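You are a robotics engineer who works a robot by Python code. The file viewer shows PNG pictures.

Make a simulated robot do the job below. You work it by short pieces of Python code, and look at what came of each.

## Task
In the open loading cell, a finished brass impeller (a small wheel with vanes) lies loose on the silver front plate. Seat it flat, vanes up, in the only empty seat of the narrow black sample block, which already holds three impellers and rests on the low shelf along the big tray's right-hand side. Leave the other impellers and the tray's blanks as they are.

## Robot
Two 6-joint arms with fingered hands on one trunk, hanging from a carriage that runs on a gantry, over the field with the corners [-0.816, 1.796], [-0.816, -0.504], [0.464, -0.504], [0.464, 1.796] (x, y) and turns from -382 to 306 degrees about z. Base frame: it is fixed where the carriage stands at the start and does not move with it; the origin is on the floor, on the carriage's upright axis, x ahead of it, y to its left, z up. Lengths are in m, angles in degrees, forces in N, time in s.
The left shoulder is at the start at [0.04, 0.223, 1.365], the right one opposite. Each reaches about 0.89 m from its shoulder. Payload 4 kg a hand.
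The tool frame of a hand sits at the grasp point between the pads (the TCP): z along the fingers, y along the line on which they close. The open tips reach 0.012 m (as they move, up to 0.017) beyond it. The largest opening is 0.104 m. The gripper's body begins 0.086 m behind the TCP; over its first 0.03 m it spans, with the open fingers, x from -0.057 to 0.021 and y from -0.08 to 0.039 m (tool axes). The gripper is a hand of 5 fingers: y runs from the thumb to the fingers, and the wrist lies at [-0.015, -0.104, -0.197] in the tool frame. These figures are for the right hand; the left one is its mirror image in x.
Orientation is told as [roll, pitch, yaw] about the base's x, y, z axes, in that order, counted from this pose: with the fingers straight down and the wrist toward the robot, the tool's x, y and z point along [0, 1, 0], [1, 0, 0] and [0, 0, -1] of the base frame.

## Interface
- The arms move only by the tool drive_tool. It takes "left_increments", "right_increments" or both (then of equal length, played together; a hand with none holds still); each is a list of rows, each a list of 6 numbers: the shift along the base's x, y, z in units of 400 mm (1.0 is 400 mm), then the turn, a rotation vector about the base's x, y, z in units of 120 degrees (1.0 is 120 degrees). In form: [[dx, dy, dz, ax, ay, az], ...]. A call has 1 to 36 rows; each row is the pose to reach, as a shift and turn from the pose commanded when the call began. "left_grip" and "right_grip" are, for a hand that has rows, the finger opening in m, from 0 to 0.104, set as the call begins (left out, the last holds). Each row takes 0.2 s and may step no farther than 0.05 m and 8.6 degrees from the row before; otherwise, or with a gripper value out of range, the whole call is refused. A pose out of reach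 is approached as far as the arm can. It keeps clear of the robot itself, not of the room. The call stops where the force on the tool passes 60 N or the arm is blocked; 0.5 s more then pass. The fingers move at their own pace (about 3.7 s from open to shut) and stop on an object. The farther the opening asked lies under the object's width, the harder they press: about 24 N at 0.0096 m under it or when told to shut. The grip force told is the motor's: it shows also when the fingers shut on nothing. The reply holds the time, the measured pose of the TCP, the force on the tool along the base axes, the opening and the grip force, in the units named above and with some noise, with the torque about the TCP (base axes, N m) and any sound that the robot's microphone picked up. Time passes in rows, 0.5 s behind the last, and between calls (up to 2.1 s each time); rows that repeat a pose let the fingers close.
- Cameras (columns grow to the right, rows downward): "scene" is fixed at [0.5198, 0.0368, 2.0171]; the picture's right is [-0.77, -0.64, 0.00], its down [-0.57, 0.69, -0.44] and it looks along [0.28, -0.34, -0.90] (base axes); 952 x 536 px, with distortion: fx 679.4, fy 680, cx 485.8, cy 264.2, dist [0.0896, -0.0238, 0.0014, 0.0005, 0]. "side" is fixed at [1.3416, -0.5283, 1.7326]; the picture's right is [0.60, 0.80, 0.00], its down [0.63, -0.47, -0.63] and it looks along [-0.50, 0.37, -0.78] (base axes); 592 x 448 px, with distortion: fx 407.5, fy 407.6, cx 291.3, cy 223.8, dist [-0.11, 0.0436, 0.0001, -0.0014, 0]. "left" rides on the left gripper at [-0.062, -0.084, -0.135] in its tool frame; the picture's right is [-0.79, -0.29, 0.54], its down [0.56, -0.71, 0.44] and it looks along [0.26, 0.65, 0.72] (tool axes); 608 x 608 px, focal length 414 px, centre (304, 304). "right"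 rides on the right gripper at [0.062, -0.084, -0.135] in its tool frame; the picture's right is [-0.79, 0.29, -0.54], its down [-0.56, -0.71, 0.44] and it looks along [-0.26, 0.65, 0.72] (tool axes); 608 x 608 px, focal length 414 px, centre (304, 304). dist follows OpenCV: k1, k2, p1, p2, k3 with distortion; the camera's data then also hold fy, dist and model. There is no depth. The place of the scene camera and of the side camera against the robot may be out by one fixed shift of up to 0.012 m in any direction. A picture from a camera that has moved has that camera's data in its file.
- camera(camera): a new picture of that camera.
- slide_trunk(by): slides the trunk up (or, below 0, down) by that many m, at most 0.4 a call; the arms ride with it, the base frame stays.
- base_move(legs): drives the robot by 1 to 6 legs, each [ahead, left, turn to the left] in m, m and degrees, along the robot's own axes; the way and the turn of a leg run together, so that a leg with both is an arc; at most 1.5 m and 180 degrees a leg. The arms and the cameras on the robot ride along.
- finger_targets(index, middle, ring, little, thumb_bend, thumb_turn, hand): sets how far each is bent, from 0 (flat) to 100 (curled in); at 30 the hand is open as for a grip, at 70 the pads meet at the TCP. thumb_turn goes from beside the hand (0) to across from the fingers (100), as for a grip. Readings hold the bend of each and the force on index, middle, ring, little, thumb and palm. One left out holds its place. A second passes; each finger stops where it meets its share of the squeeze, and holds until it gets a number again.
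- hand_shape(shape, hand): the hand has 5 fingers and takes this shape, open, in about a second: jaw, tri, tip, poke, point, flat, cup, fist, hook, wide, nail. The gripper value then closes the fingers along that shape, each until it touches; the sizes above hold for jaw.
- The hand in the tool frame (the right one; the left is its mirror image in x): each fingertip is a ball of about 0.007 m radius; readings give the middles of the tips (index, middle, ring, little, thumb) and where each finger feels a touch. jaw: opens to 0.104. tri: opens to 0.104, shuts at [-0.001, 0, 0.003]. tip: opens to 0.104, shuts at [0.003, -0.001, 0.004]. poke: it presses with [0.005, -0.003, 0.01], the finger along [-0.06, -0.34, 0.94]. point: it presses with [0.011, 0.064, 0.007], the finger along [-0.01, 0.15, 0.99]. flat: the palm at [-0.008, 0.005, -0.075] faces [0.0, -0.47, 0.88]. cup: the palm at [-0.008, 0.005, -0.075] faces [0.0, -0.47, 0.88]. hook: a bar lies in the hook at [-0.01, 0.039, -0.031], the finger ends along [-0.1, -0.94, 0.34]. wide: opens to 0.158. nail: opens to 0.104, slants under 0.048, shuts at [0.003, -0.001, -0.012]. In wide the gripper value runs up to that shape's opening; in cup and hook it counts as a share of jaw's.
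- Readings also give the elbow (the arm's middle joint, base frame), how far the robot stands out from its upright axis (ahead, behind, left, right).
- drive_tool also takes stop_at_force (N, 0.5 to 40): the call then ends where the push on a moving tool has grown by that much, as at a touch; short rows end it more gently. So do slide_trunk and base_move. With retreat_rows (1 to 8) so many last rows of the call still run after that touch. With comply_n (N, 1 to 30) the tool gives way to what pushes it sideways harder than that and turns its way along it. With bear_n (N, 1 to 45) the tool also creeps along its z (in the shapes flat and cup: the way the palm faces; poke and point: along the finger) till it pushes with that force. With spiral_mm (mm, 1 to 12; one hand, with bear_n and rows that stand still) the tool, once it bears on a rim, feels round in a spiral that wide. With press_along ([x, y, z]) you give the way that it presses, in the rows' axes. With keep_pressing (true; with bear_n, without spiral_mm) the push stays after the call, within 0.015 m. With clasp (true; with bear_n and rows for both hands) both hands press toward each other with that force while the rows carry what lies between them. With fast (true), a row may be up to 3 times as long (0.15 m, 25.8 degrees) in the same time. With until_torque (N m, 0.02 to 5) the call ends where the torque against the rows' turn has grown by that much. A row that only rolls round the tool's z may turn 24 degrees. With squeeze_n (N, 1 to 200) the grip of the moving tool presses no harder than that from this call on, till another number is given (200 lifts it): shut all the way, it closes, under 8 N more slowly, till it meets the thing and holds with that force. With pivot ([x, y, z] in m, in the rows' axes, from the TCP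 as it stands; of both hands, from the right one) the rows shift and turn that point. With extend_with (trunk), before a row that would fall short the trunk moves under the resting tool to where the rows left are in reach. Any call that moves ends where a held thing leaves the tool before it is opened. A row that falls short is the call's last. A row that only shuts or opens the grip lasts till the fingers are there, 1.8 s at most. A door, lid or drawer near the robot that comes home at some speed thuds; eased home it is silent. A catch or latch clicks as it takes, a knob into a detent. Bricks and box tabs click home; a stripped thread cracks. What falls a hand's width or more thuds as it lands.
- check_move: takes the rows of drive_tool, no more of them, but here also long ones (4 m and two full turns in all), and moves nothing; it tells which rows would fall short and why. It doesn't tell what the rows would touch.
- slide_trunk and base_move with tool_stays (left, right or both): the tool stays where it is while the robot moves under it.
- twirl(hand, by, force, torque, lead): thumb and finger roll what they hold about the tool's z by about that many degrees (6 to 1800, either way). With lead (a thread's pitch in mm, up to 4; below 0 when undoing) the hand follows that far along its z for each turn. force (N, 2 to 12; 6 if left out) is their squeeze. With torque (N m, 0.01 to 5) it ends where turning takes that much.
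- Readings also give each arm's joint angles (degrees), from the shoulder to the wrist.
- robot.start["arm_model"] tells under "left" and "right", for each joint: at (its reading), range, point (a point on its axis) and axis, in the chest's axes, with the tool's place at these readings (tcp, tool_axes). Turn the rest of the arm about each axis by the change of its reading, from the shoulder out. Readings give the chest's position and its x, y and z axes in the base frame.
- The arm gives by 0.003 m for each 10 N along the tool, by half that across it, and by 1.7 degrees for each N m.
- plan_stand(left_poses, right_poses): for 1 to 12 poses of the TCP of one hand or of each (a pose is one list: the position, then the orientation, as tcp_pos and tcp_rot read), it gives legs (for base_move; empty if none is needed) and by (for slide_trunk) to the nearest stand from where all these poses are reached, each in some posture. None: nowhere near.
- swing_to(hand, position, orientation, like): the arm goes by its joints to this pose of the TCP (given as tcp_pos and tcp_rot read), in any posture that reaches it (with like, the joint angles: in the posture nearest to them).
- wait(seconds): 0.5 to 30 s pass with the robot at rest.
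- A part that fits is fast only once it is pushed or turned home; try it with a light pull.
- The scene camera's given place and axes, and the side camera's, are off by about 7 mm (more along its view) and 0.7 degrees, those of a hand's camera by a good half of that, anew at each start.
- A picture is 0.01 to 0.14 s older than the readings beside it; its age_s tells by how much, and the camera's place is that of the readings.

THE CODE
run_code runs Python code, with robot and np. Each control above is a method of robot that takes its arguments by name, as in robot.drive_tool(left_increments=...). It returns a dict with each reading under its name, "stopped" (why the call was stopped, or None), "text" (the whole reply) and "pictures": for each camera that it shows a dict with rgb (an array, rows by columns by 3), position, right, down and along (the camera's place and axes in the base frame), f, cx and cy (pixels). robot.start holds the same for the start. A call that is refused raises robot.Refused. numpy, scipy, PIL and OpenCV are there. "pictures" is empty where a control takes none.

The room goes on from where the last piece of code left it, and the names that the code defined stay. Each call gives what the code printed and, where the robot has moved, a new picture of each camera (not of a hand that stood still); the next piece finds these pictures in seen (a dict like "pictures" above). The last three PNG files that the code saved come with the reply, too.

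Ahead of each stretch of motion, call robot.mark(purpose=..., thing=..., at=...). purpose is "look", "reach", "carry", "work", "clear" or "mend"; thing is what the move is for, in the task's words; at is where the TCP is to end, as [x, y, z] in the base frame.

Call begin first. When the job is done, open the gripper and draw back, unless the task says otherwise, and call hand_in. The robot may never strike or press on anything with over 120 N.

Request:
begin()

```text
The code runs in /workdir/runs/start0.
clock: 0.0
left_tcp_pos: [0.4027, 0.2235, 1.0401]
left_tcp_rot: [0.0, 0.0, 0.1]
left_contact_force: [0.3, 0.5, -0.1]
left_wrist_torque: [0.0, 0.01, 0.0]
left_width: 0.1039
left_grasp_force: 0.0
left_shape: jaw
left_bend: [30.0, 30.0, 30.0, 30.0, 30.0, 98.0]
left_finger forces: [0.0, 0.0, 0.0, 0.0, 0.0, 0.0]
left_fingertips: [[-0.011, 0.0584, 0.0025], [0.01, 0.0594, 0.0031], [0.0304, 0.059, -0.0002], [0.0552, 0.0549, -0.0187], [0.0001, -0.0592, 0.0023]]
left_joint angles: [2.9, 29.9, 0.0, 134.9, -155.5, 96.2, -159.3]
left_elbow: [0.0837, 0.3936, 1.0681]
right_tcp_pos: [0.4198, -0.2729, 1.1426]
right_tcp_rot: [0.0, 0.0, 0.0]
right_contact_force: [0.4, 0.5, -0.1]
right_wrist_torque: [0.0, -0.01, -0.02]
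right_width: 0.1036
right_grasp_force: 0.0
right_shape: jaw
right_bend: [30.0, 30.0, 30.0, 30.0, 30.0, 98.0]
right_finger forces: [0.0, 0.1, 0.0, 0.0, 0.0, 0.1]
right_fingertips: [[0.0109, 0.0579, 0.0023], [-0.01, 0.0594, 0.004], [-0.0312, 0.0598, 0.0006], [-0.0551, 0.0538, -0.0182], [-0.0001, -0.059, 0.0021]]
right_joint angles: [20.1, 47.5, 0.0, 132.0, -133.7, 102.5, -149.6]
right_elbow: [0.146, -0.4766, 1.1577]
trunk travel left (down, up): [-0.538, 0.262]
robot x, y, heading: [-0.0032, 0.0017, -0.2]
stands out: [0.495, 0.094, 0.468, 0.558]
chest position: [-0.0001, 0.0002, 1.3649]
chest axes: [[1.0, 0.0, 0.0], [0.0, 1.0, 0.0], [0.0, 0.0, 1.0]]
at 0 s; pictures: scene, right, left, side
```

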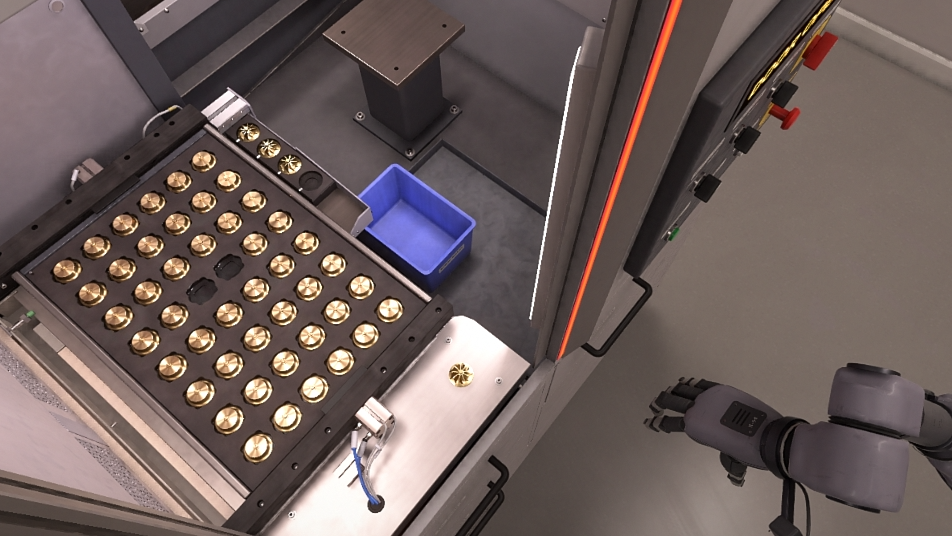

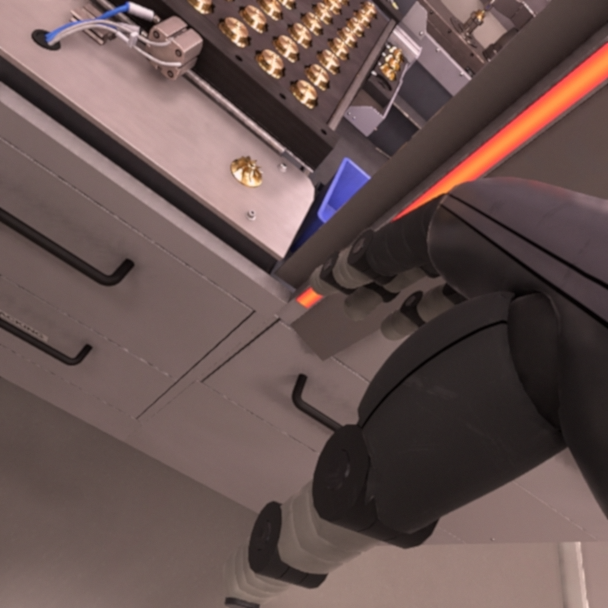

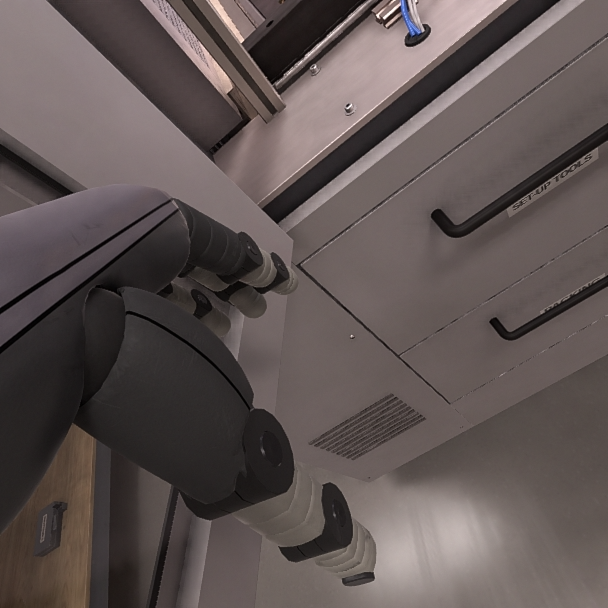

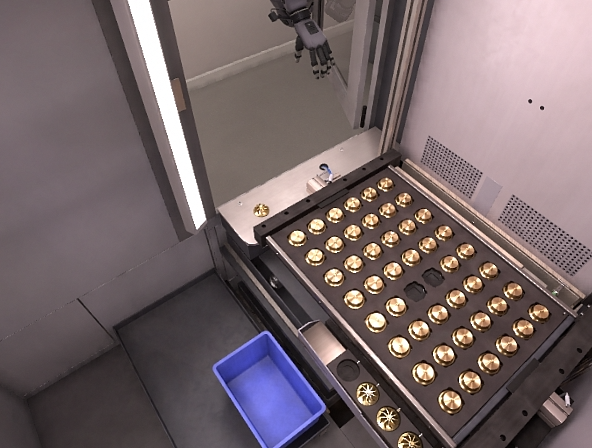

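```python
import cv2, json
from PIL import Image
S=robot.start
print(S.keys())
P=S['pictures']
for k,v in P.items():
    print(k,{a:(b if a!='rgb' else b.shape) for a,b in v.items()})
print(S['arm_model'])
def crop(pic,box,s,name):
    im=Image.fromarray(pic['rgb']).crop(box)
    im=im.resize((im.width*s,im.height*s),Image.BICUBIC); im.save(name)
crop(P['scene'],(400,310,540,430),7,'a.png')
crop(P['scene'],(200,80,390,250),5,'b.png')
crop(P['side'],(290,310,440,448),6,'c.png')
```

```text
dict_keys(['stopped', 'text', 'clock', 'left_tcp_pos', 'left_tcp_rot', 'left_contact_force', 'left_wrist_torque', 'left_width', 'left_grasp_force', 'left_shape', 'left_bend', 'left_finger forces', 'left_fingertips', 'left_joint angles', 'left_elbow', 'right_tcp_pos', 'right_tcp_rot', 'right_contact_force', 'right_wrist_torque', 'right_width', 'right_grasp_force', 'right_shape', 'right_bend', 'right_finger forces', 'right_fingertips', 'right_joint angles', 'right_elbow', 'trunk travel left (down, up)', 'robot x, y, heading', 'stands out', 'chest position', 'chest axes', 'pictures', 'arm_model'])
scene {'position': array([0.5198, 0.0368, 2.0171]), 'right': array([-0.7716, -0.6362,  0.    ]), 'down': array([-0.572 ,  0.6937, -0.4377]), 'along': array([ 0.2785, -0.3377, -0.8991]), 'f': 679.4, 'cx': 485.8, 'cy': 264.2, 'fy': 680.0, 'dist': array([ 0.0896, -0.0238,  0.0014,  0.0005,  0.    ]), 'model': 'radial', 'age_s': 0.093, 'rgb': (536, 952, 3)}
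right {'position': array([ 0.3361, -0.21  ,  1.2769]), 'right': array([ 0.2893, -0.7883,  0.5432]), 'down': array([-0.7055, -0.559 , -0.4356]), 'along': array([ 0.6471, -0.2571, -0.7179]), 'f': 414.3, 'cx': 304.0, 'cy': 304.0, 'age_s': 0.098, 'rgb': (608, 608, 3)}
left {'position': array([0.3186, 0.1614, 1.1757]), 'right': array([-0.2888, -0.7881, -0.5436]), 'down': array([-0.7053,  0.559 , -0.4358]), 'along': array([ 0.6474,  0.2575, -0.7174]), 'f': 414.3, 'cx': 304.0, 'cy': 304.0, 'age_s': 0.089, 'rgb': (608, 608, 3)}
side {'position': array([ 1.3416, -0.5283,  1.7326]), 'right': array([0.5976, 0.8018, 0.    ]), 'down': array([ 0.6254, -0.4661, -0.6259]), 'along': array([-0.5018,  0.374 , -0.7799]), 'f': 407.5, 'cx': 291.3, 'cy': 223.8, 'fy': 407.6, 'dist': array([-1.10e-01,  4.36e-02,  1.00e-04, -1.40e-03,  0.00e+00]), 'model': 'radial', 'age_s': 0.088, 'rgb': (448, 592, 3)}
{'left': {'at': [2.86, 29.89, 0.0, 134.88, -155.48, 96.25, -159.28], 'range': [[-66.0, 170.0], [-23.0, 147.0], [0.0, 0.0], [2.0, 144.0], [-164.0, 164.0], [-115.0, 115.0], [-172.0, 172.0]], 'point': [[0.04, 0.1524, 0.0], [0.04, 0.223, 0.0], [0.0445, 0.2744, -0.0894], [0.0851, 0.3945, -0.2965], [0.1743, 0.3704, -0.2501], [0.2988, 0.238, -0.1276], [0.3319, 0.238, -0.1715]], 'axis': [[0.0, -1.0, 0.0], [0.9988, 0.0, 0.0499], [0.0, 0.0, 0.0], [0.0249, -0.867, -0.4977], [-0.6771, 0.3516, -0.6465], [0.2826, 0.9353, 0.2128], [-0.6017, 0.0001, 0.7987]], 'slides': [False, False, False, False, False, False, False], 'tcp': [0.4033, 0.223, -0.3249], 'tool_axes': [[0.0001, 1.0, -0.0001], [1.0, -0.0001, -0.0001], [-0.0001, -0.0001, -1.0]]}, 'right': {'at': [20.08, 47.52, 0.0, 132.02, -133.73, 102.48, -149.63], 'range': [[-66.0, 170.0], [-23.0, 147.0], [0.0, 0.0], [2.0, 144.0], [-164.0, 164.0], [-115.0, 115.0], [-172.0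, 172.0]], 'point': [[0.04, -0.1523, 0.0], [0.04, -0.223, 0.0], [0.0639, -0.2991, -0.0655], [0.1482, -0.4768, -0.2079], [0.2261, -0.4446, -0.148], [0.3148, -0.2869, -0.0243], [0.3479, -0.2869, -0.0682]], 'axis': [[0.0, -1.0, 0.0], [-0.9392, 0.0, -0.3433], [0.0, 0.0, 0.0], [-0.2532, -0.6753, 0.6927], [0.5426, 0.4937, 0.6796], [-0.4038, 0.8628, -0.3043], [0.6018, 0.0, -0.7986]], 'slides': [False, False, False, False, False, False, False], 'tcp': [0.4192, -0.2719, -0.2216], 'tool_axes': [[0.0, 1.0, -0.0001], [1.0, 0.0, 0.0], [0.0, -0.0001, -1.0]]}}
at 0 s; pictures: a.png, b.png, c.png
```

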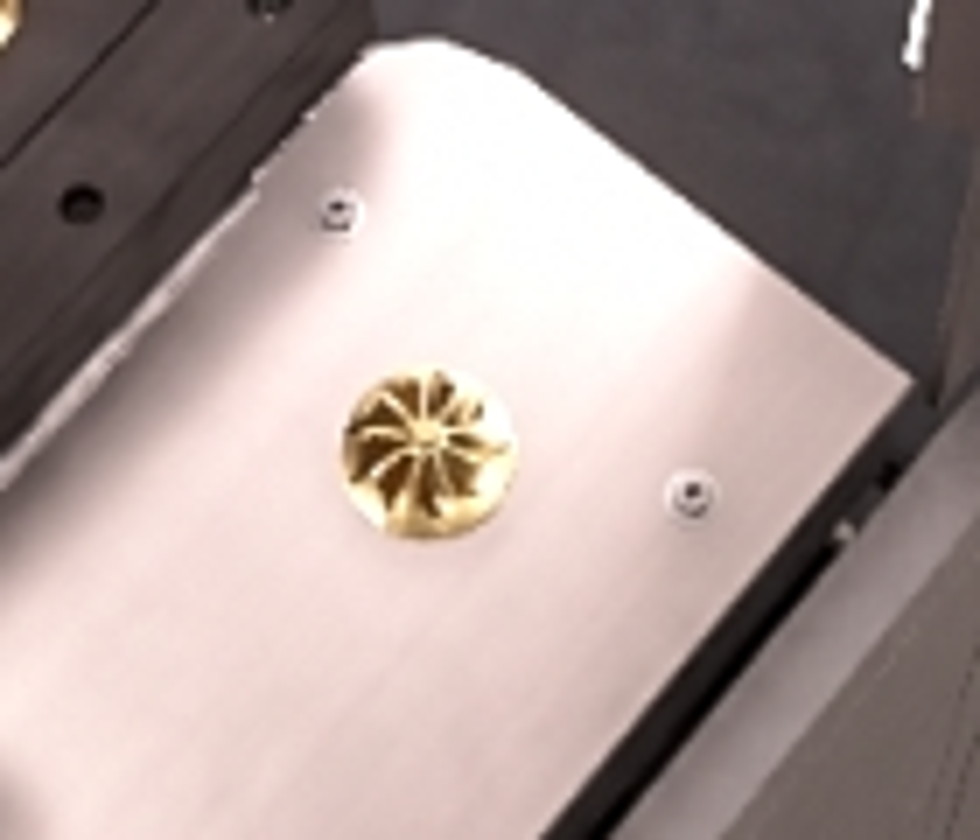

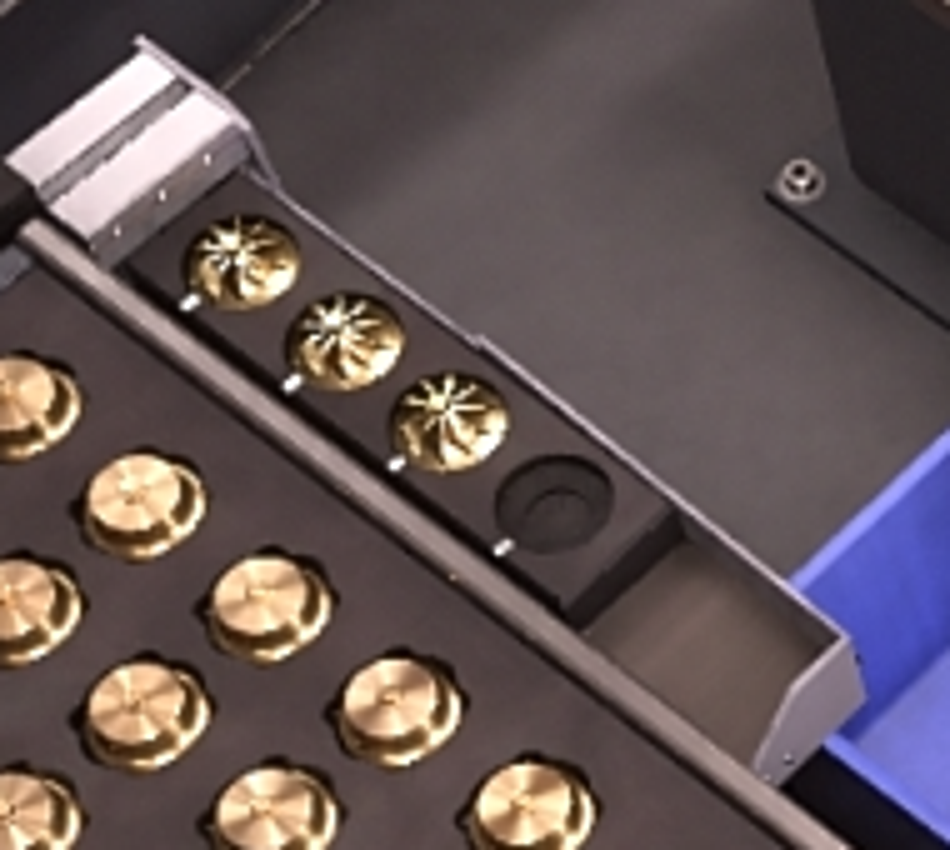

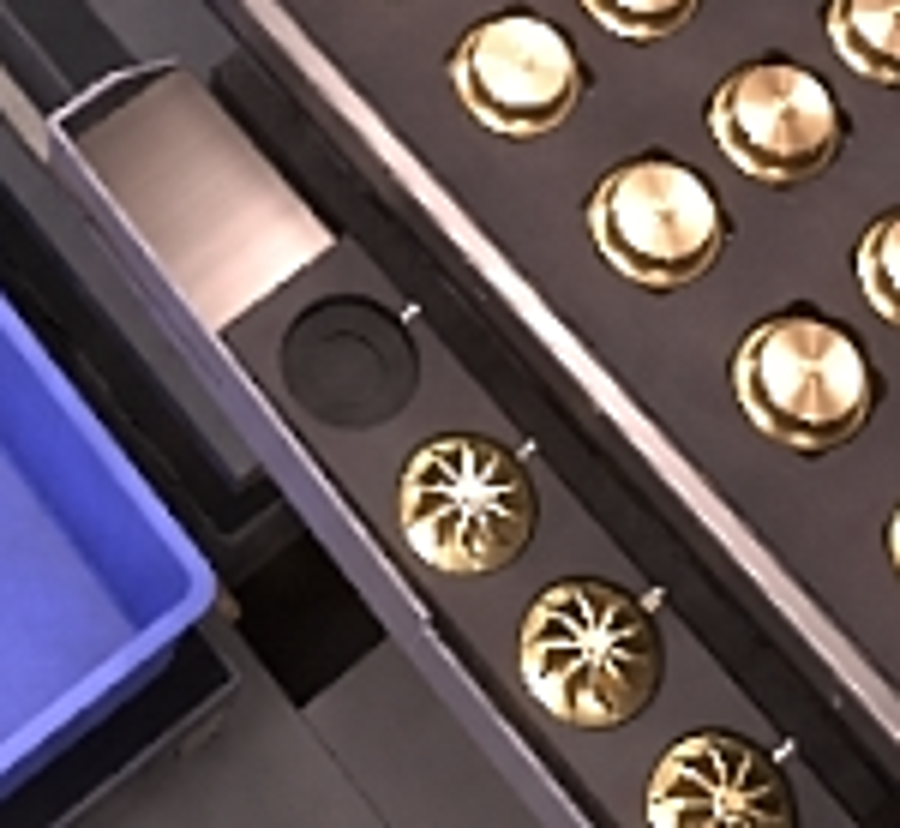

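```python
crop(P['side'],(210,150,350,270),7,'a.png')
crop(P['right'],(200,120,330,240),8,'b.png')
crop(P['right'],(300,0,460,150),6,'c.png')
```

```text
at 0 s; pictures: a.png, b.png, c.png
```

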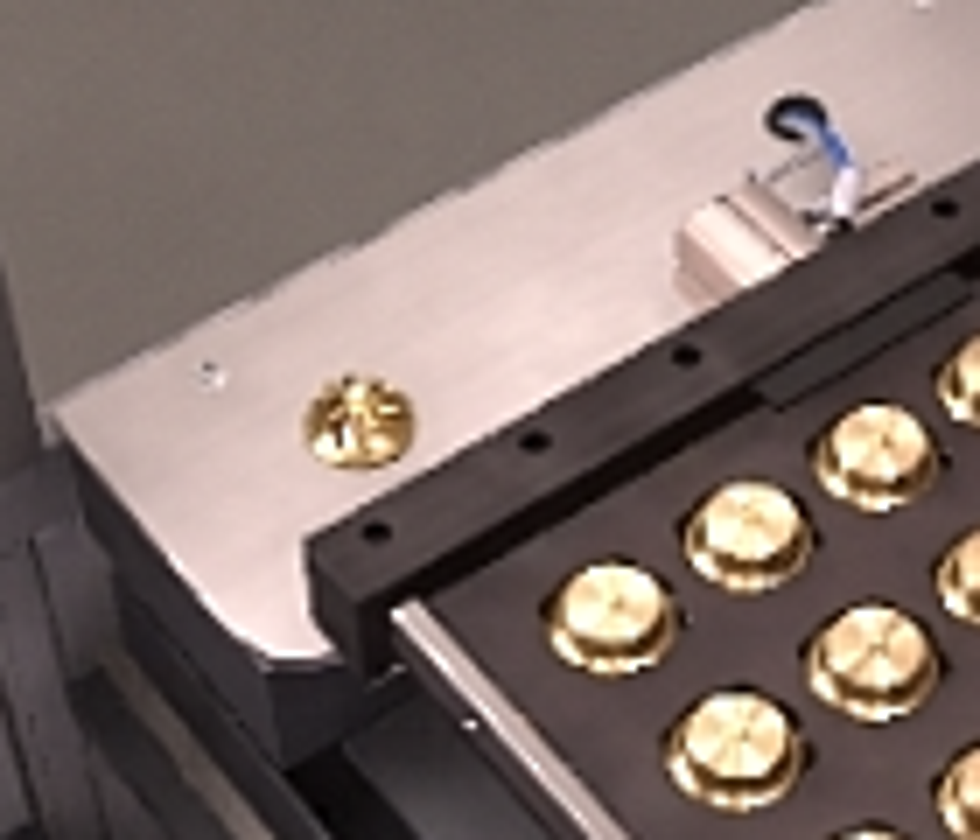

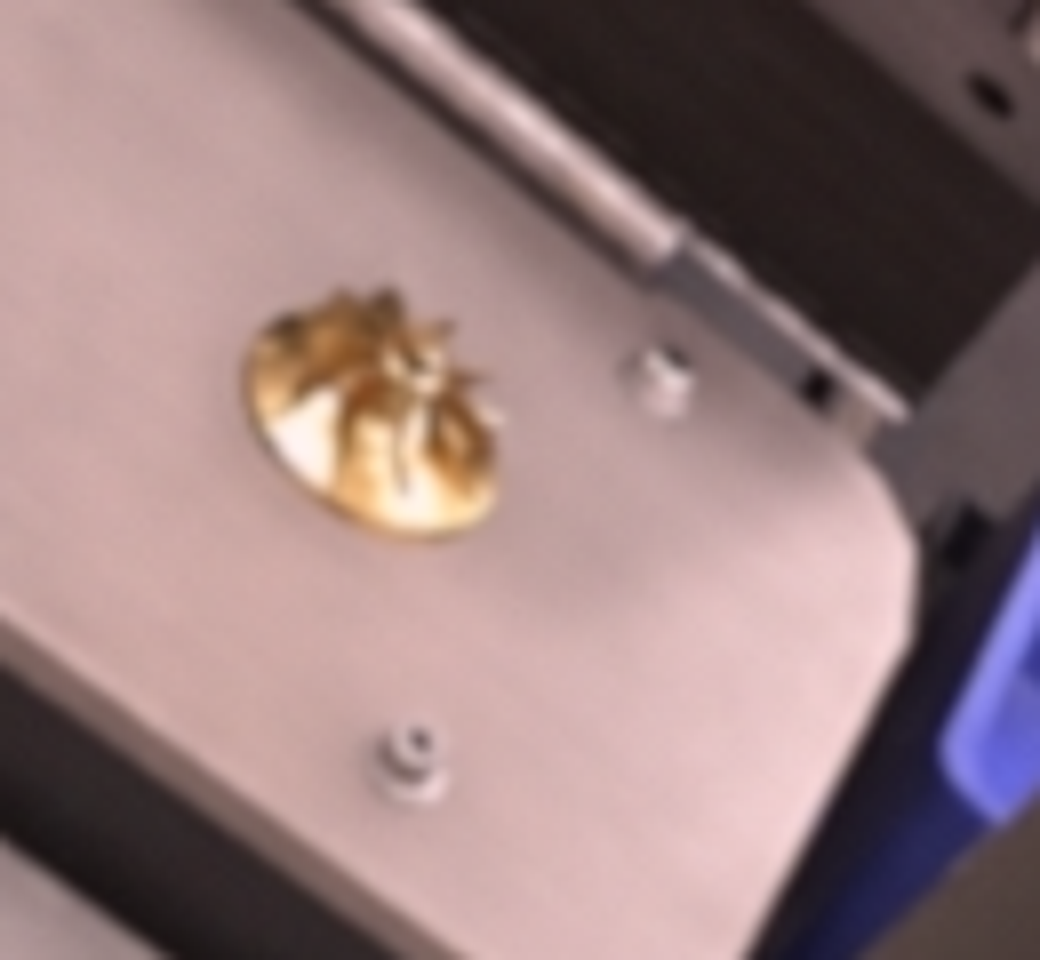

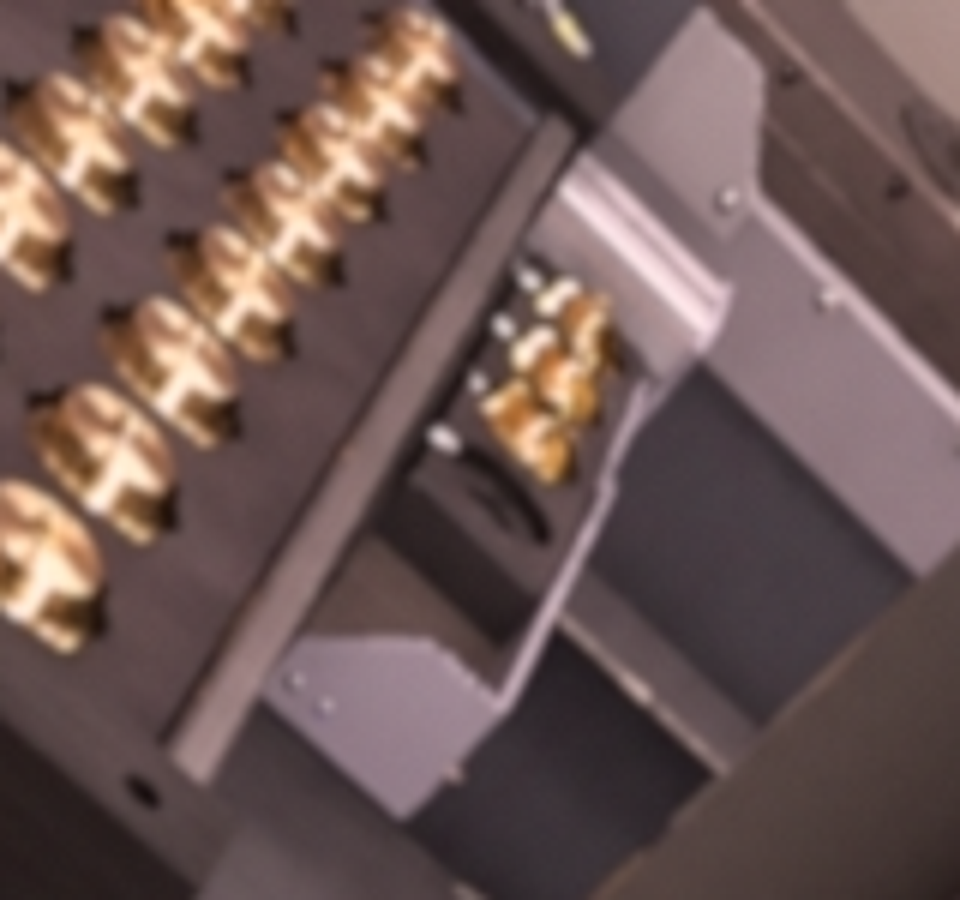

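```python
def Kd(c):
    K=np.array([[c['f'],0,c['cx']],[0,c.get('fy',c['f']),c['cy']],[0,0,1.]])
    return K,np.array(c.get('dist',np.zeros(5)),float)
def Rm(c): 
    R=np.array([c['right'],c['down'],c['along']],float)
    u,s,vt=np.linalg.svd(R); return u@vt
def ray(c,uv):
    K,d=Kd(c)
    p=cv2.undistortPoints(np.array([[uv]],float),K,d)[0,0]
    v=Rm(c).T@np.array([p[0],p[1],1]); return np.array(c['position'],float),v/np.linalg.norm(v)
def proj(c,X):
    K,d=Kd(c); X=np.atleast_2d(np.array(X,float))
    Y=(X-np.array(c['position']))@Rm(c).T
    return cv2.projectPoints(Y,np.zeros(3),np.zeros(3),K,d)[0][:,0]
def tri(obs):
    A=np.zeros((3,3));b=np.zeros(3)
    for c,uv in obs:
        o,v=ray(c,uv);M=np.eye(3)-np.outer(v,v);A+=M;b+=M@o
    X=np.linalg.solve(A,b)
    return X,[np.round(proj(c,X)[0]-uv,1) for c,uv in obs]
def atz(c,uv,z):
    o,v=ray(c,uv);return o+v*(z-o[2])/v[2]
def cp(box,s,u,v): return (box[0]+(u+.5)/s-.5,box[1]+(v+.5)/s-.5)
np.set_printoptions(precision=4,suppress=True,linewidth=160)
sc,sd,rt,lf=P['scene'],P['side'],P['right'],P['left']
A=lambda u,v:cp((400,310),7,u,v); B=lambda u,v:cp((200,80),5,u,v); C=lambda u,v:cp((290,310),6,u,v)
D=lambda u,v:cp((210,150),7,u,v); E=lambda u,v:cp((200,120),8,u,v); F=lambda u,v:cp((300,0),6,u,v)
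pts={
'imp top':[(sc,A(427,433)),(sd,D(352,392)),(rt,E(425,355))],
'imp base':[(sc,A(430,455)),(sd,D(360,425)),(rt,E(372,425))],
'screw1':[(sc,A(692,491)),(sd,D(209,368)),(rt,E(418,740))],
'screw2':[(sc,A(338,207)),(rt,E(670,358))],
'seat':[(sc,B(554,503)),(sd,C(350,360))],
'mark4':[(sc,B(503,547)),(sd,C(410,314)),(rt,F(443,437))],
'mark3':[(sc,B(397,463)),(sd,C(528,450)),(rt,F(478,382))],
'mark2':[(sc,B(292,383)),(sd,C(654,598)),(rt,F(503,325))],
'mark1':[(sc,B(190,302)),(sd,C(785,750)),(rt,F(527,277))],
'imp3 top':[(sc,B(445,400)),(sd,C(468,495))],
'imp2 top':[(sc,B(338,322)),(sd,C(596,645))],
'blockcornerL':[(sc,B(566,610)),(sd,C(336,240)),(rt,F(412,478))],
'shelfcorner':[(sc,B(846,636)),(sd,C(52,120)),(rt,F(503,705))],
'rail end':[(sd,D(404,610)),(rt,F(190,765)),(sc,(428,299))],
'hole':[(sc,A(82,203)),(sd,D(376,531)),(rt,F(143,792))],
'platecorner':[(sc,A(915,380)),(sd,D(52,410))],
}
for k,o in pts.items(): print(k,*tri(o))
```

```text
imp top [ 0.7548 -0.1901  0.9639] [array([ 2.2, -1.3]), array([-0.3,  0.9]), array([-3.2, -3.6])]
imp base [ 0.7556 -0.1895  0.9465] [array([ 1.4, -1.2]), array([-0.7,  0.8]), array([-3.2, -3.2])]
screw1 [ 0.7021 -0.2206  0.9498] [array([ 1.7, -0.9]), array([-0.8,  0.9]), array([-3.3, -3.9])]
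screw2 [ 0.8125 -0.2222  0.9481] [array([ 1.2, -2.1]), array([-2.9, -1.1])]
seat [ 1.1978 -0.2862  0.9678] [array([ 0.5, -0.1]), array([ 0.4, -0. ])]
mark4 [ 1.198  -0.2647  0.9722] [array([ 1.3, -2.5]), array([-0.8,  0.2]), array([-2.9, -1.5])]
mark3 [ 1.2525 -0.2655  0.9732] [array([ 1.5, -2.6]), array([-1. ,  0.4]), array([-3. , -1.8])]
mark2 [ 1.3078 -0.2651  0.973 ] [array([ 1.2, -2.7]), array([-0.8, -0. ]), array([-2.7, -1.1])]
mark1 [ 1.3622 -0.2652  0.9733] [array([ 1.1, -2.3]), array([-0.6,  0. ]), array([-2.3, -1. ])]
imp3 top [ 1.253  -0.2887  0.9785] [array([ 0.4, -0. ]), array([ 0.4, -0. ])]
imp2 top [ 1.3084 -0.2881  0.9775] [array([ 0.4, -0. ]), array([ 0.4, -0. ])]
blockcornerL [ 1.1645 -0.2634  0.968 ] [array([ 2. , -3.1]), array([ 0.3, -0.4]), array([-3.1, -0.8])]
shelfcorner [ 1.077  -0.3162  0.9729] [array([ 1.7, -2.4]), array([-1. ,  0.4]), array([-3.5, -2.2])]
rail end [ 0.8684 -0.243   1.0015] [array([-0.1, -0.1]), array([-4.4, -1.5]), array([ 1.8, -3.3])]
hole [ 0.8407 -0.2148  0.9973] [array([ 20. , -19.3]), array([ 7.2, -1.3]), array([-21.1,  -9. ])]
platecorner [ 0.6804 -0.2726  0.9457] [array([ 0.2, -0.1]), array([0.1, 0. ])]
at 0 s; pictures: none, as the robot has not moved
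```

```python
def avg(cam,n=8):
    L=[]
    for i in range(n):
        r=robot.camera(camera=cam); p=r['pictures'][cam]; L.append(p)
    q=dict(L[-1]); q['rgb']=np.mean([p['rgb'].astype(float) for p in L],0).round().astype(np.uint8)
    for k in ['position','right','down','along']: q[k]=np.mean([p[k] for p in L],0)
    return q,r
P0={}
for c in ['scene','side','right','left']:
    P0[c],r=avg(c,6)
print(r['text'])
def gam(pic,g=0.7):
    q=dict(pic); q['rgb']=(255*(pic['rgb']/255.)**g).astype(np.uint8); return q
crop(gam(P0['scene']),(0,0,952,536),2,'a.png')
crop(gam(P0['side']),(0,0,592,448),3,'b.png')
crop(gam(P0['left']),(0,0,608,608),2,'c.png')
```

```text
taken
at 0 s; pictures: a.png, b.png, c.png
```

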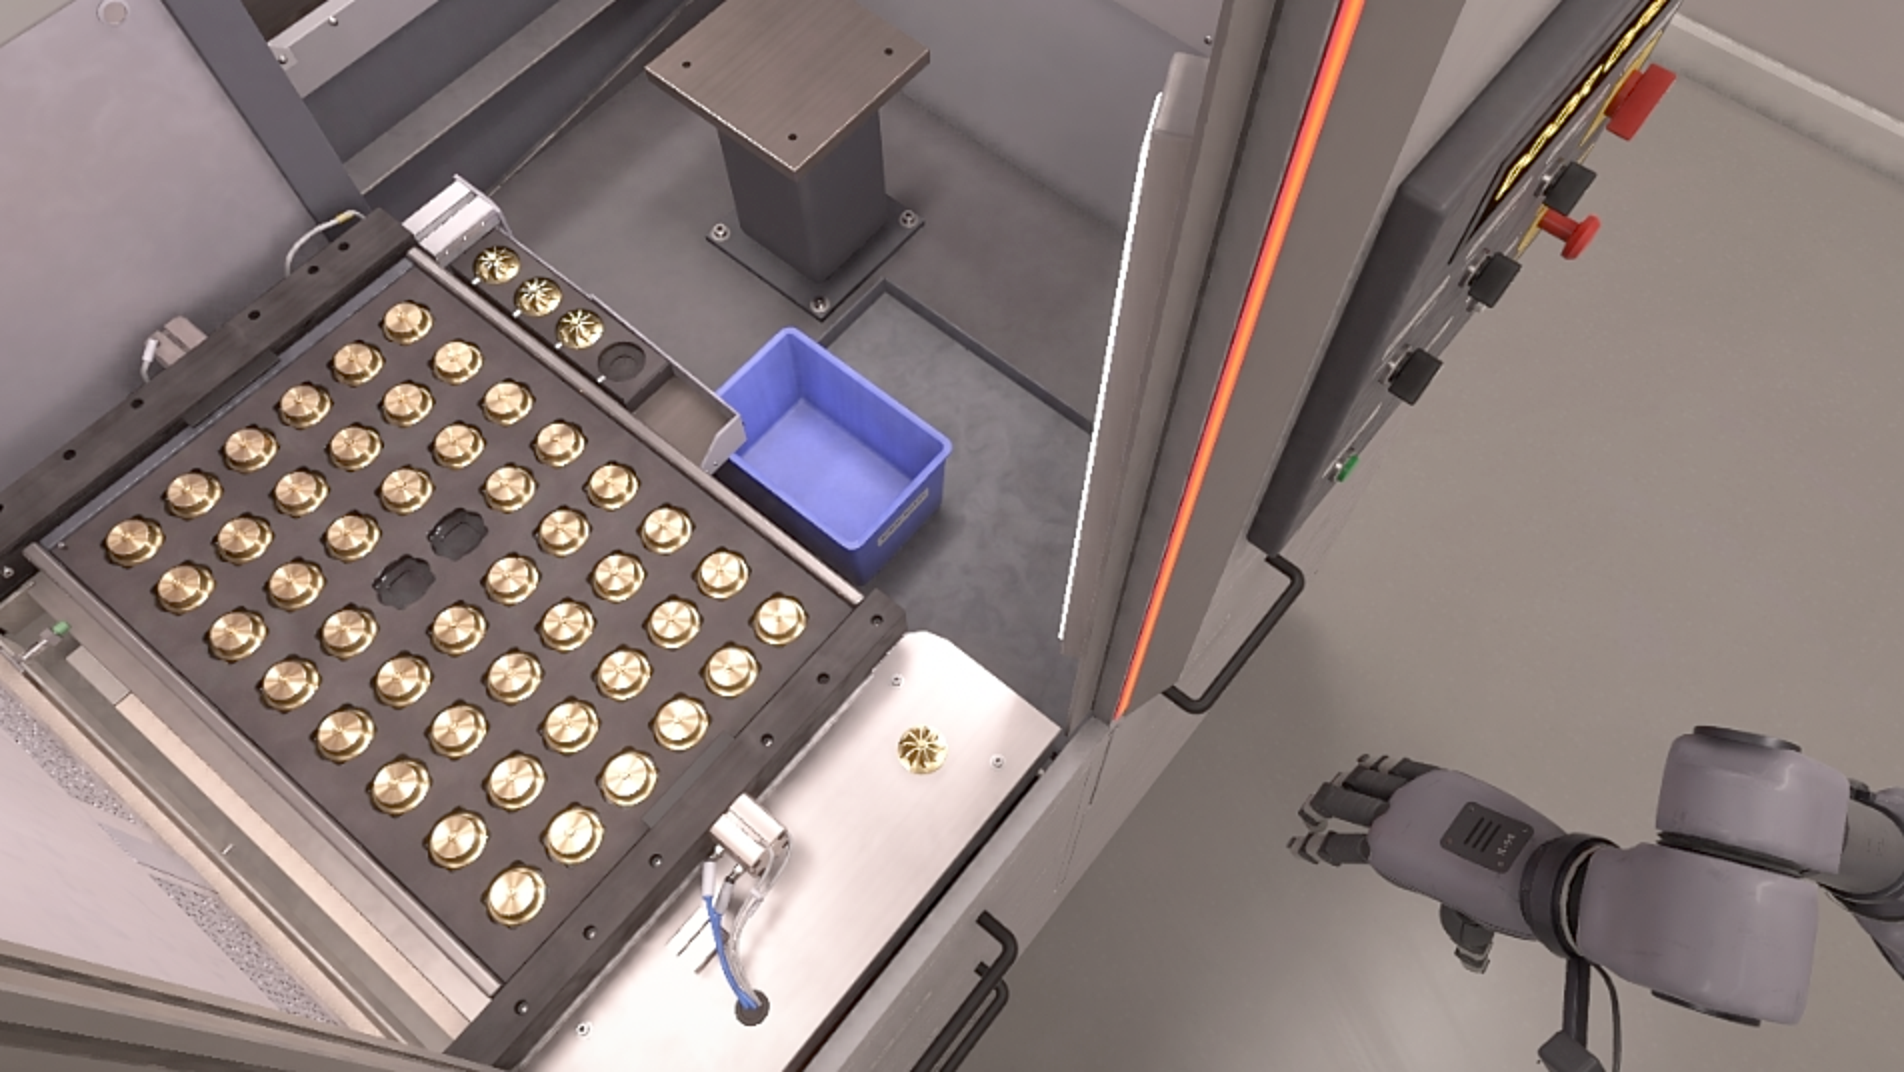

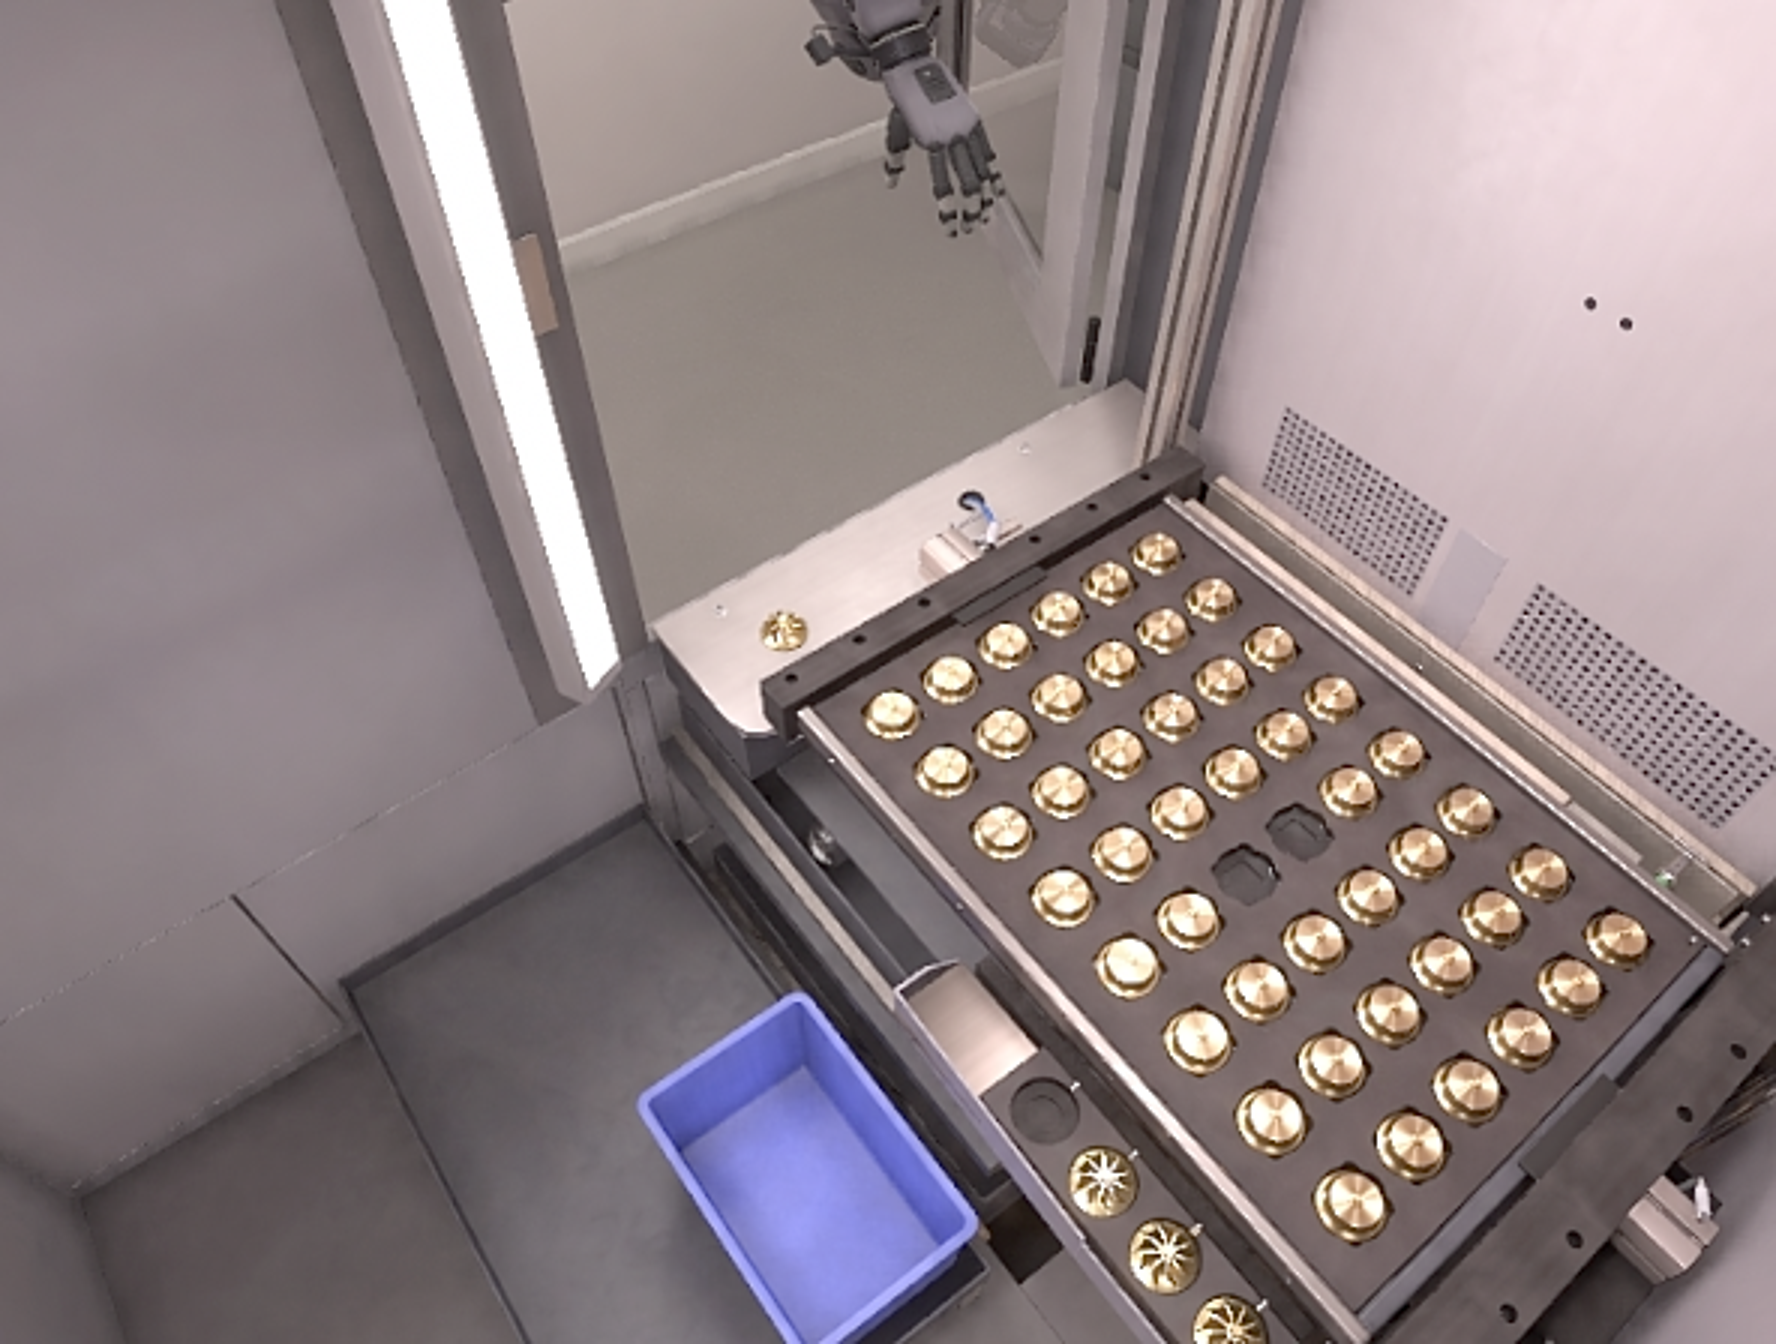

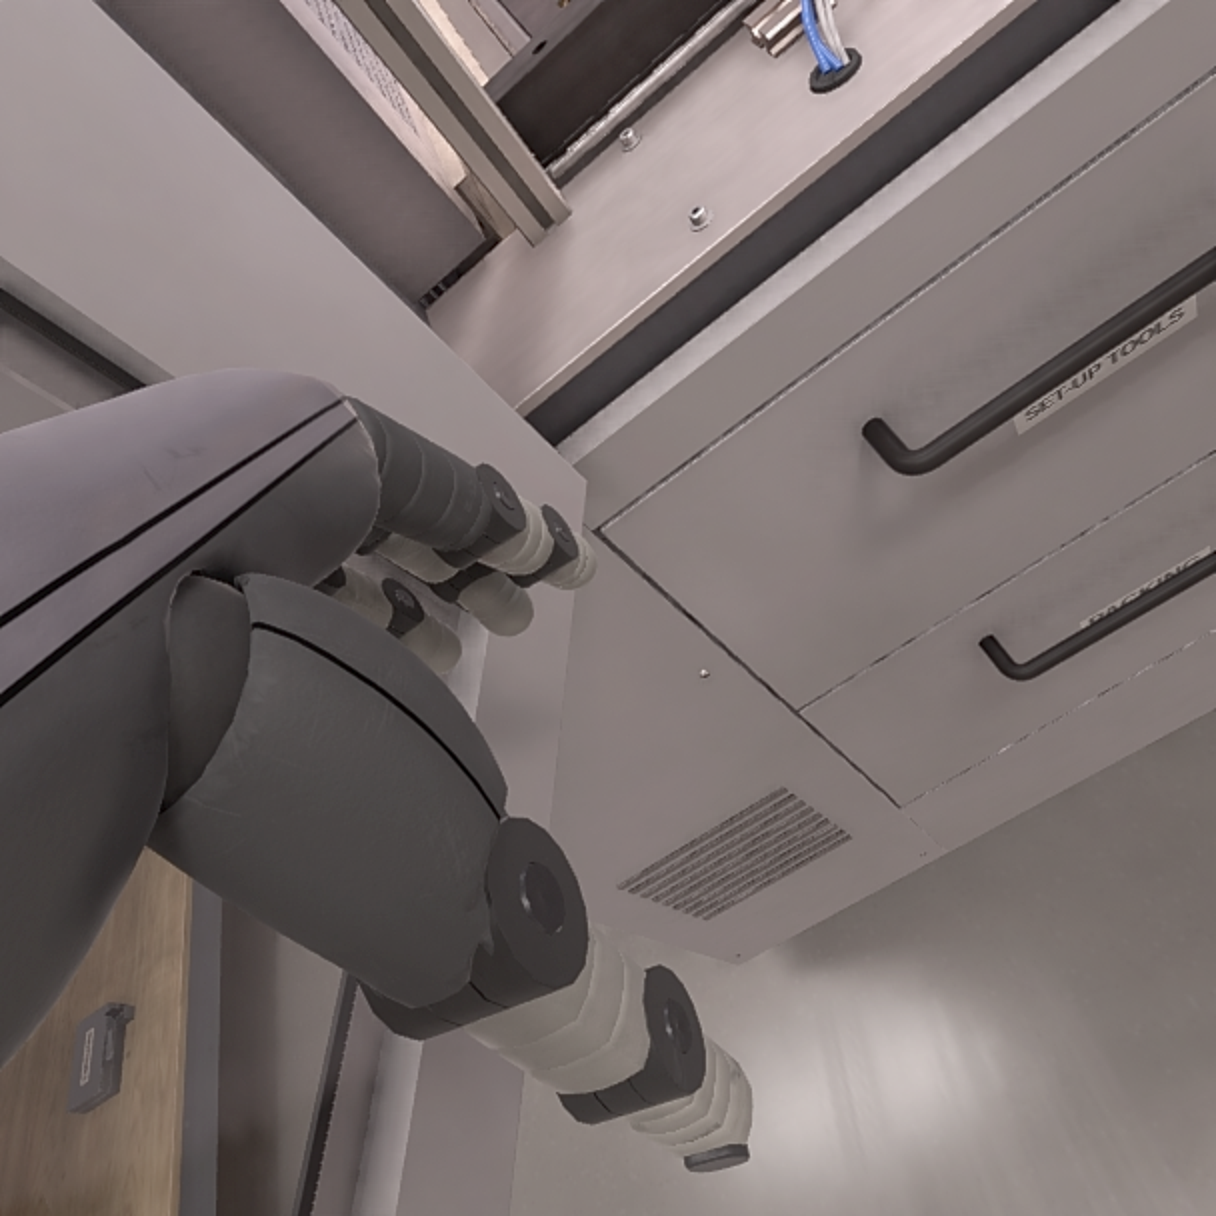

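```python
from scipy.optimize import least_squares
from scipy.spatial.transform import Rotation as Ro
G=lambda u,v:cp((0,0),2,u,v); H=lambda u,v:cp((0,0),3,u,v)
obs={
'imp top':{'scene':A(427,433),'side':D(352,392),'right':E(425,355)},
'screw1':{'scene':A(692,491),'side':D(209,368),'right':E(418,740)},
'screw2':{'scene':A(338,207),'right':E(670,358)},
'seat':{'scene':B(554,503),'side':C(350,360)},
'mark4':{'scene':B(503,547),'side':C(410,314),'right':F(443,437)},
'mark3':{'scene':B(397,463),'side':C(528,450),'right':F(478,382)},
'mark2':{'scene':B(292,383),'side':C(654,598),'right':F(503,325)},
'mark1':{'scene':B(190,302),'side':C(785,750),'right':F(527,277)},
'shelfcorner':{'scene':B(846,636),'side':C(52,120),'right':F(503,705)},
'h1':{'scene':G(877,620),'side':H(791,678),'right':F(143,792)},
'h2':{'scene':G(823,678),'side':H(858,639)},
'h3':{'scene':G(767,740),'side':H(923,603)},
'h4':{'scene':G(656,860),'side':H(1035,539)},
'h5':{'scene':G(589,932),'side':H(1091,507)},
'h6':{'scene':G(521,1007),'side':H(1144,477),'left':G(538,46)},
'screw3':{'scene':G(583,1030),'side':H(1024,445),'left':G(697,211)},
'grommet':{'scene':G(751,1008),'side':H(971,500),'left':G(835,70),'right':(46,39.5)},
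'b1':{'scene':G(779,617),'side':H(893,708)},
'b2':{'scene':G(513,894),'side':H(1159,547)},
'b3':{'scene':G(130,538),'side':H(1621,934)},
'b4':{'scene':G(404,319),'side':H(1353,1201)},
'r1':{'scene':G(254,315),'side':H(1508,1313)},
'r2':{'scene':G(137,404),'side':H(1685,1113)},
'r3':{'scene':G(69,455),'side':H(1738,1051)},
'trayscrew':{'scene':G(62,546),'side':H(1693,941)},
'binc1':{'scene':G(950,443),'side':H(640,1103)},
'floorc':{'scene':G(885,281),'side':H(341,984)},
'green':{'scene':G(61,628),'side':H(1664,877)},
}
for k,o in obs.items(): print(k,*tri([(P0[c],uv) for c,uv in o.items()]))
crop(gam(P0['right']),(0,0,608,608),2,'a.png')
crop(gam(P0['scene']),(620,350,800,510),6,'b.png')
crop(gam(P0['side']),(260,0,360,90),10,'c.png')
```

```text
imp top [ 0.7548 -0.1901  0.9639] [array([ 2.2, -1.3]), array([-0.3,  0.9]), array([-3.2, -3.6])]
screw1 [ 0.7021 -0.2206  0.9498] [array([ 1.7, -0.9]), array([-0.8,  0.9]), array([-3.3, -3.9])]
screw2 [ 0.8125 -0.2222  0.9481] [array([ 1.2, -2.1]), array([-2.9, -1.1])]
seat [ 1.1978 -0.2862  0.9678] [array([ 0.5, -0.1]), array([ 0.4, -0. ])]
mark4 [ 1.198  -0.2647  0.9722] [array([ 1.3, -2.5]), array([-0.8,  0.2]), array([-2.9, -1.5])]
mark3 [ 1.2525 -0.2655  0.9732] [array([ 1.5, -2.6]), array([-1. ,  0.4]), array([-3. , -1.8])]
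mark2 [ 1.3078 -0.2651  0.973 ] [array([ 1.2, -2.7]), array([-0.8, -0. ]), array([-2.7, -1.1])]
mark1 [ 1.3622 -0.2652  0.9733] [array([ 1.1, -2.3]), array([-0.6,  0. ]), array([-2.3, -1. ])]
shelfcorner [ 1.077  -0.3162  0.9729] [array([ 1.7, -2.4]), array([-1. ,  0.4]), array([-3.5, -2.2])]
h1 [ 0.8406 -0.2364  1.0061] [array([ 1.6, -2.2]), array([-0.7,  0.5]), array([-3.9, -2.9])]
h2 [ 0.84   -0.1694  1.0058] [array([ 0.7, -0.2]), array([ 0.5, -0. ])]
h3 [ 0.8398 -0.1052  1.0049] [array([ 0.6, -0.1]), array([ 0.4, -0. ])]
h4 [0.84   0.0127 1.007 ] [array([-0.1,  0. ]), array([-0.,  0.])]
h5 [0.8401 0.0775 1.0074] [array([ 0.2, -0. ]), array([ 0.1, -0. ])]
h6 [0.8398 0.1396 1.0071] [array([ 0.9, -0.9]), array([-0.6,  0.4]), array([-2.9,  0.9])]
screw3 [0.7532 0.1185 0.9613] [array([31.9, 20.1]), array([9.7, 9.4]), array([-20. , -32.8])]
grommet [0.7251 0.0399 0.9476] [array([ 2.1, -0.5]), array([-0.8,  0.5]), array([-6.1,  2. ]), array([ 0.5, -0.1])]
b1 [ 0.9051 -0.1859  0.9987] [array([ 0.1, -0. ]), array([ 0., -0.])]
b2 [0.9051 0.0947 1.0011] [array([-0.7,  0.1]), array([-0.4,  0.1])]
b3 [1.3564 0.0938 0.9991] [array([-0.9, -0.1]), array([-0.6,  0.1])]
b4 [ 1.3569 -0.1864  0.9959] [array([0.7, 0. ]), array([ 0.7, -0. ])]
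r1 [ 1.4736 -0.1253  0.9569] [array([14.3,  1.4]), array([13.3, -1. ])]
r2 [1.4525 0.0139 1.0041] [array([-0.6, -0.1]), array([-0.5,  0. ])]
r3 [1.4524 0.0779 1.0046] [array([-0.7, -0.1]), array([-0.6,  0.1])]
trayscrew [1.3915 0.1311 0.998 ] [array([-0.9, -0.1]), array([-0.6,  0.1])]
binc1 [ 0.9759 -0.4811  0.8017] [array([ 0.1, -0. ]), array([ 0.1, -0. ])]
floorc [ 0.9846 -0.52    1.1107] [array([ 40.9, -30. ]), array([53.6, -6.3])]
green [1.35   0.1773 0.9772] [array([-2.5, -0.3]), array([-1.6,  0.3])]
at 0 s; pictures: a.png, b.png, c.png
```

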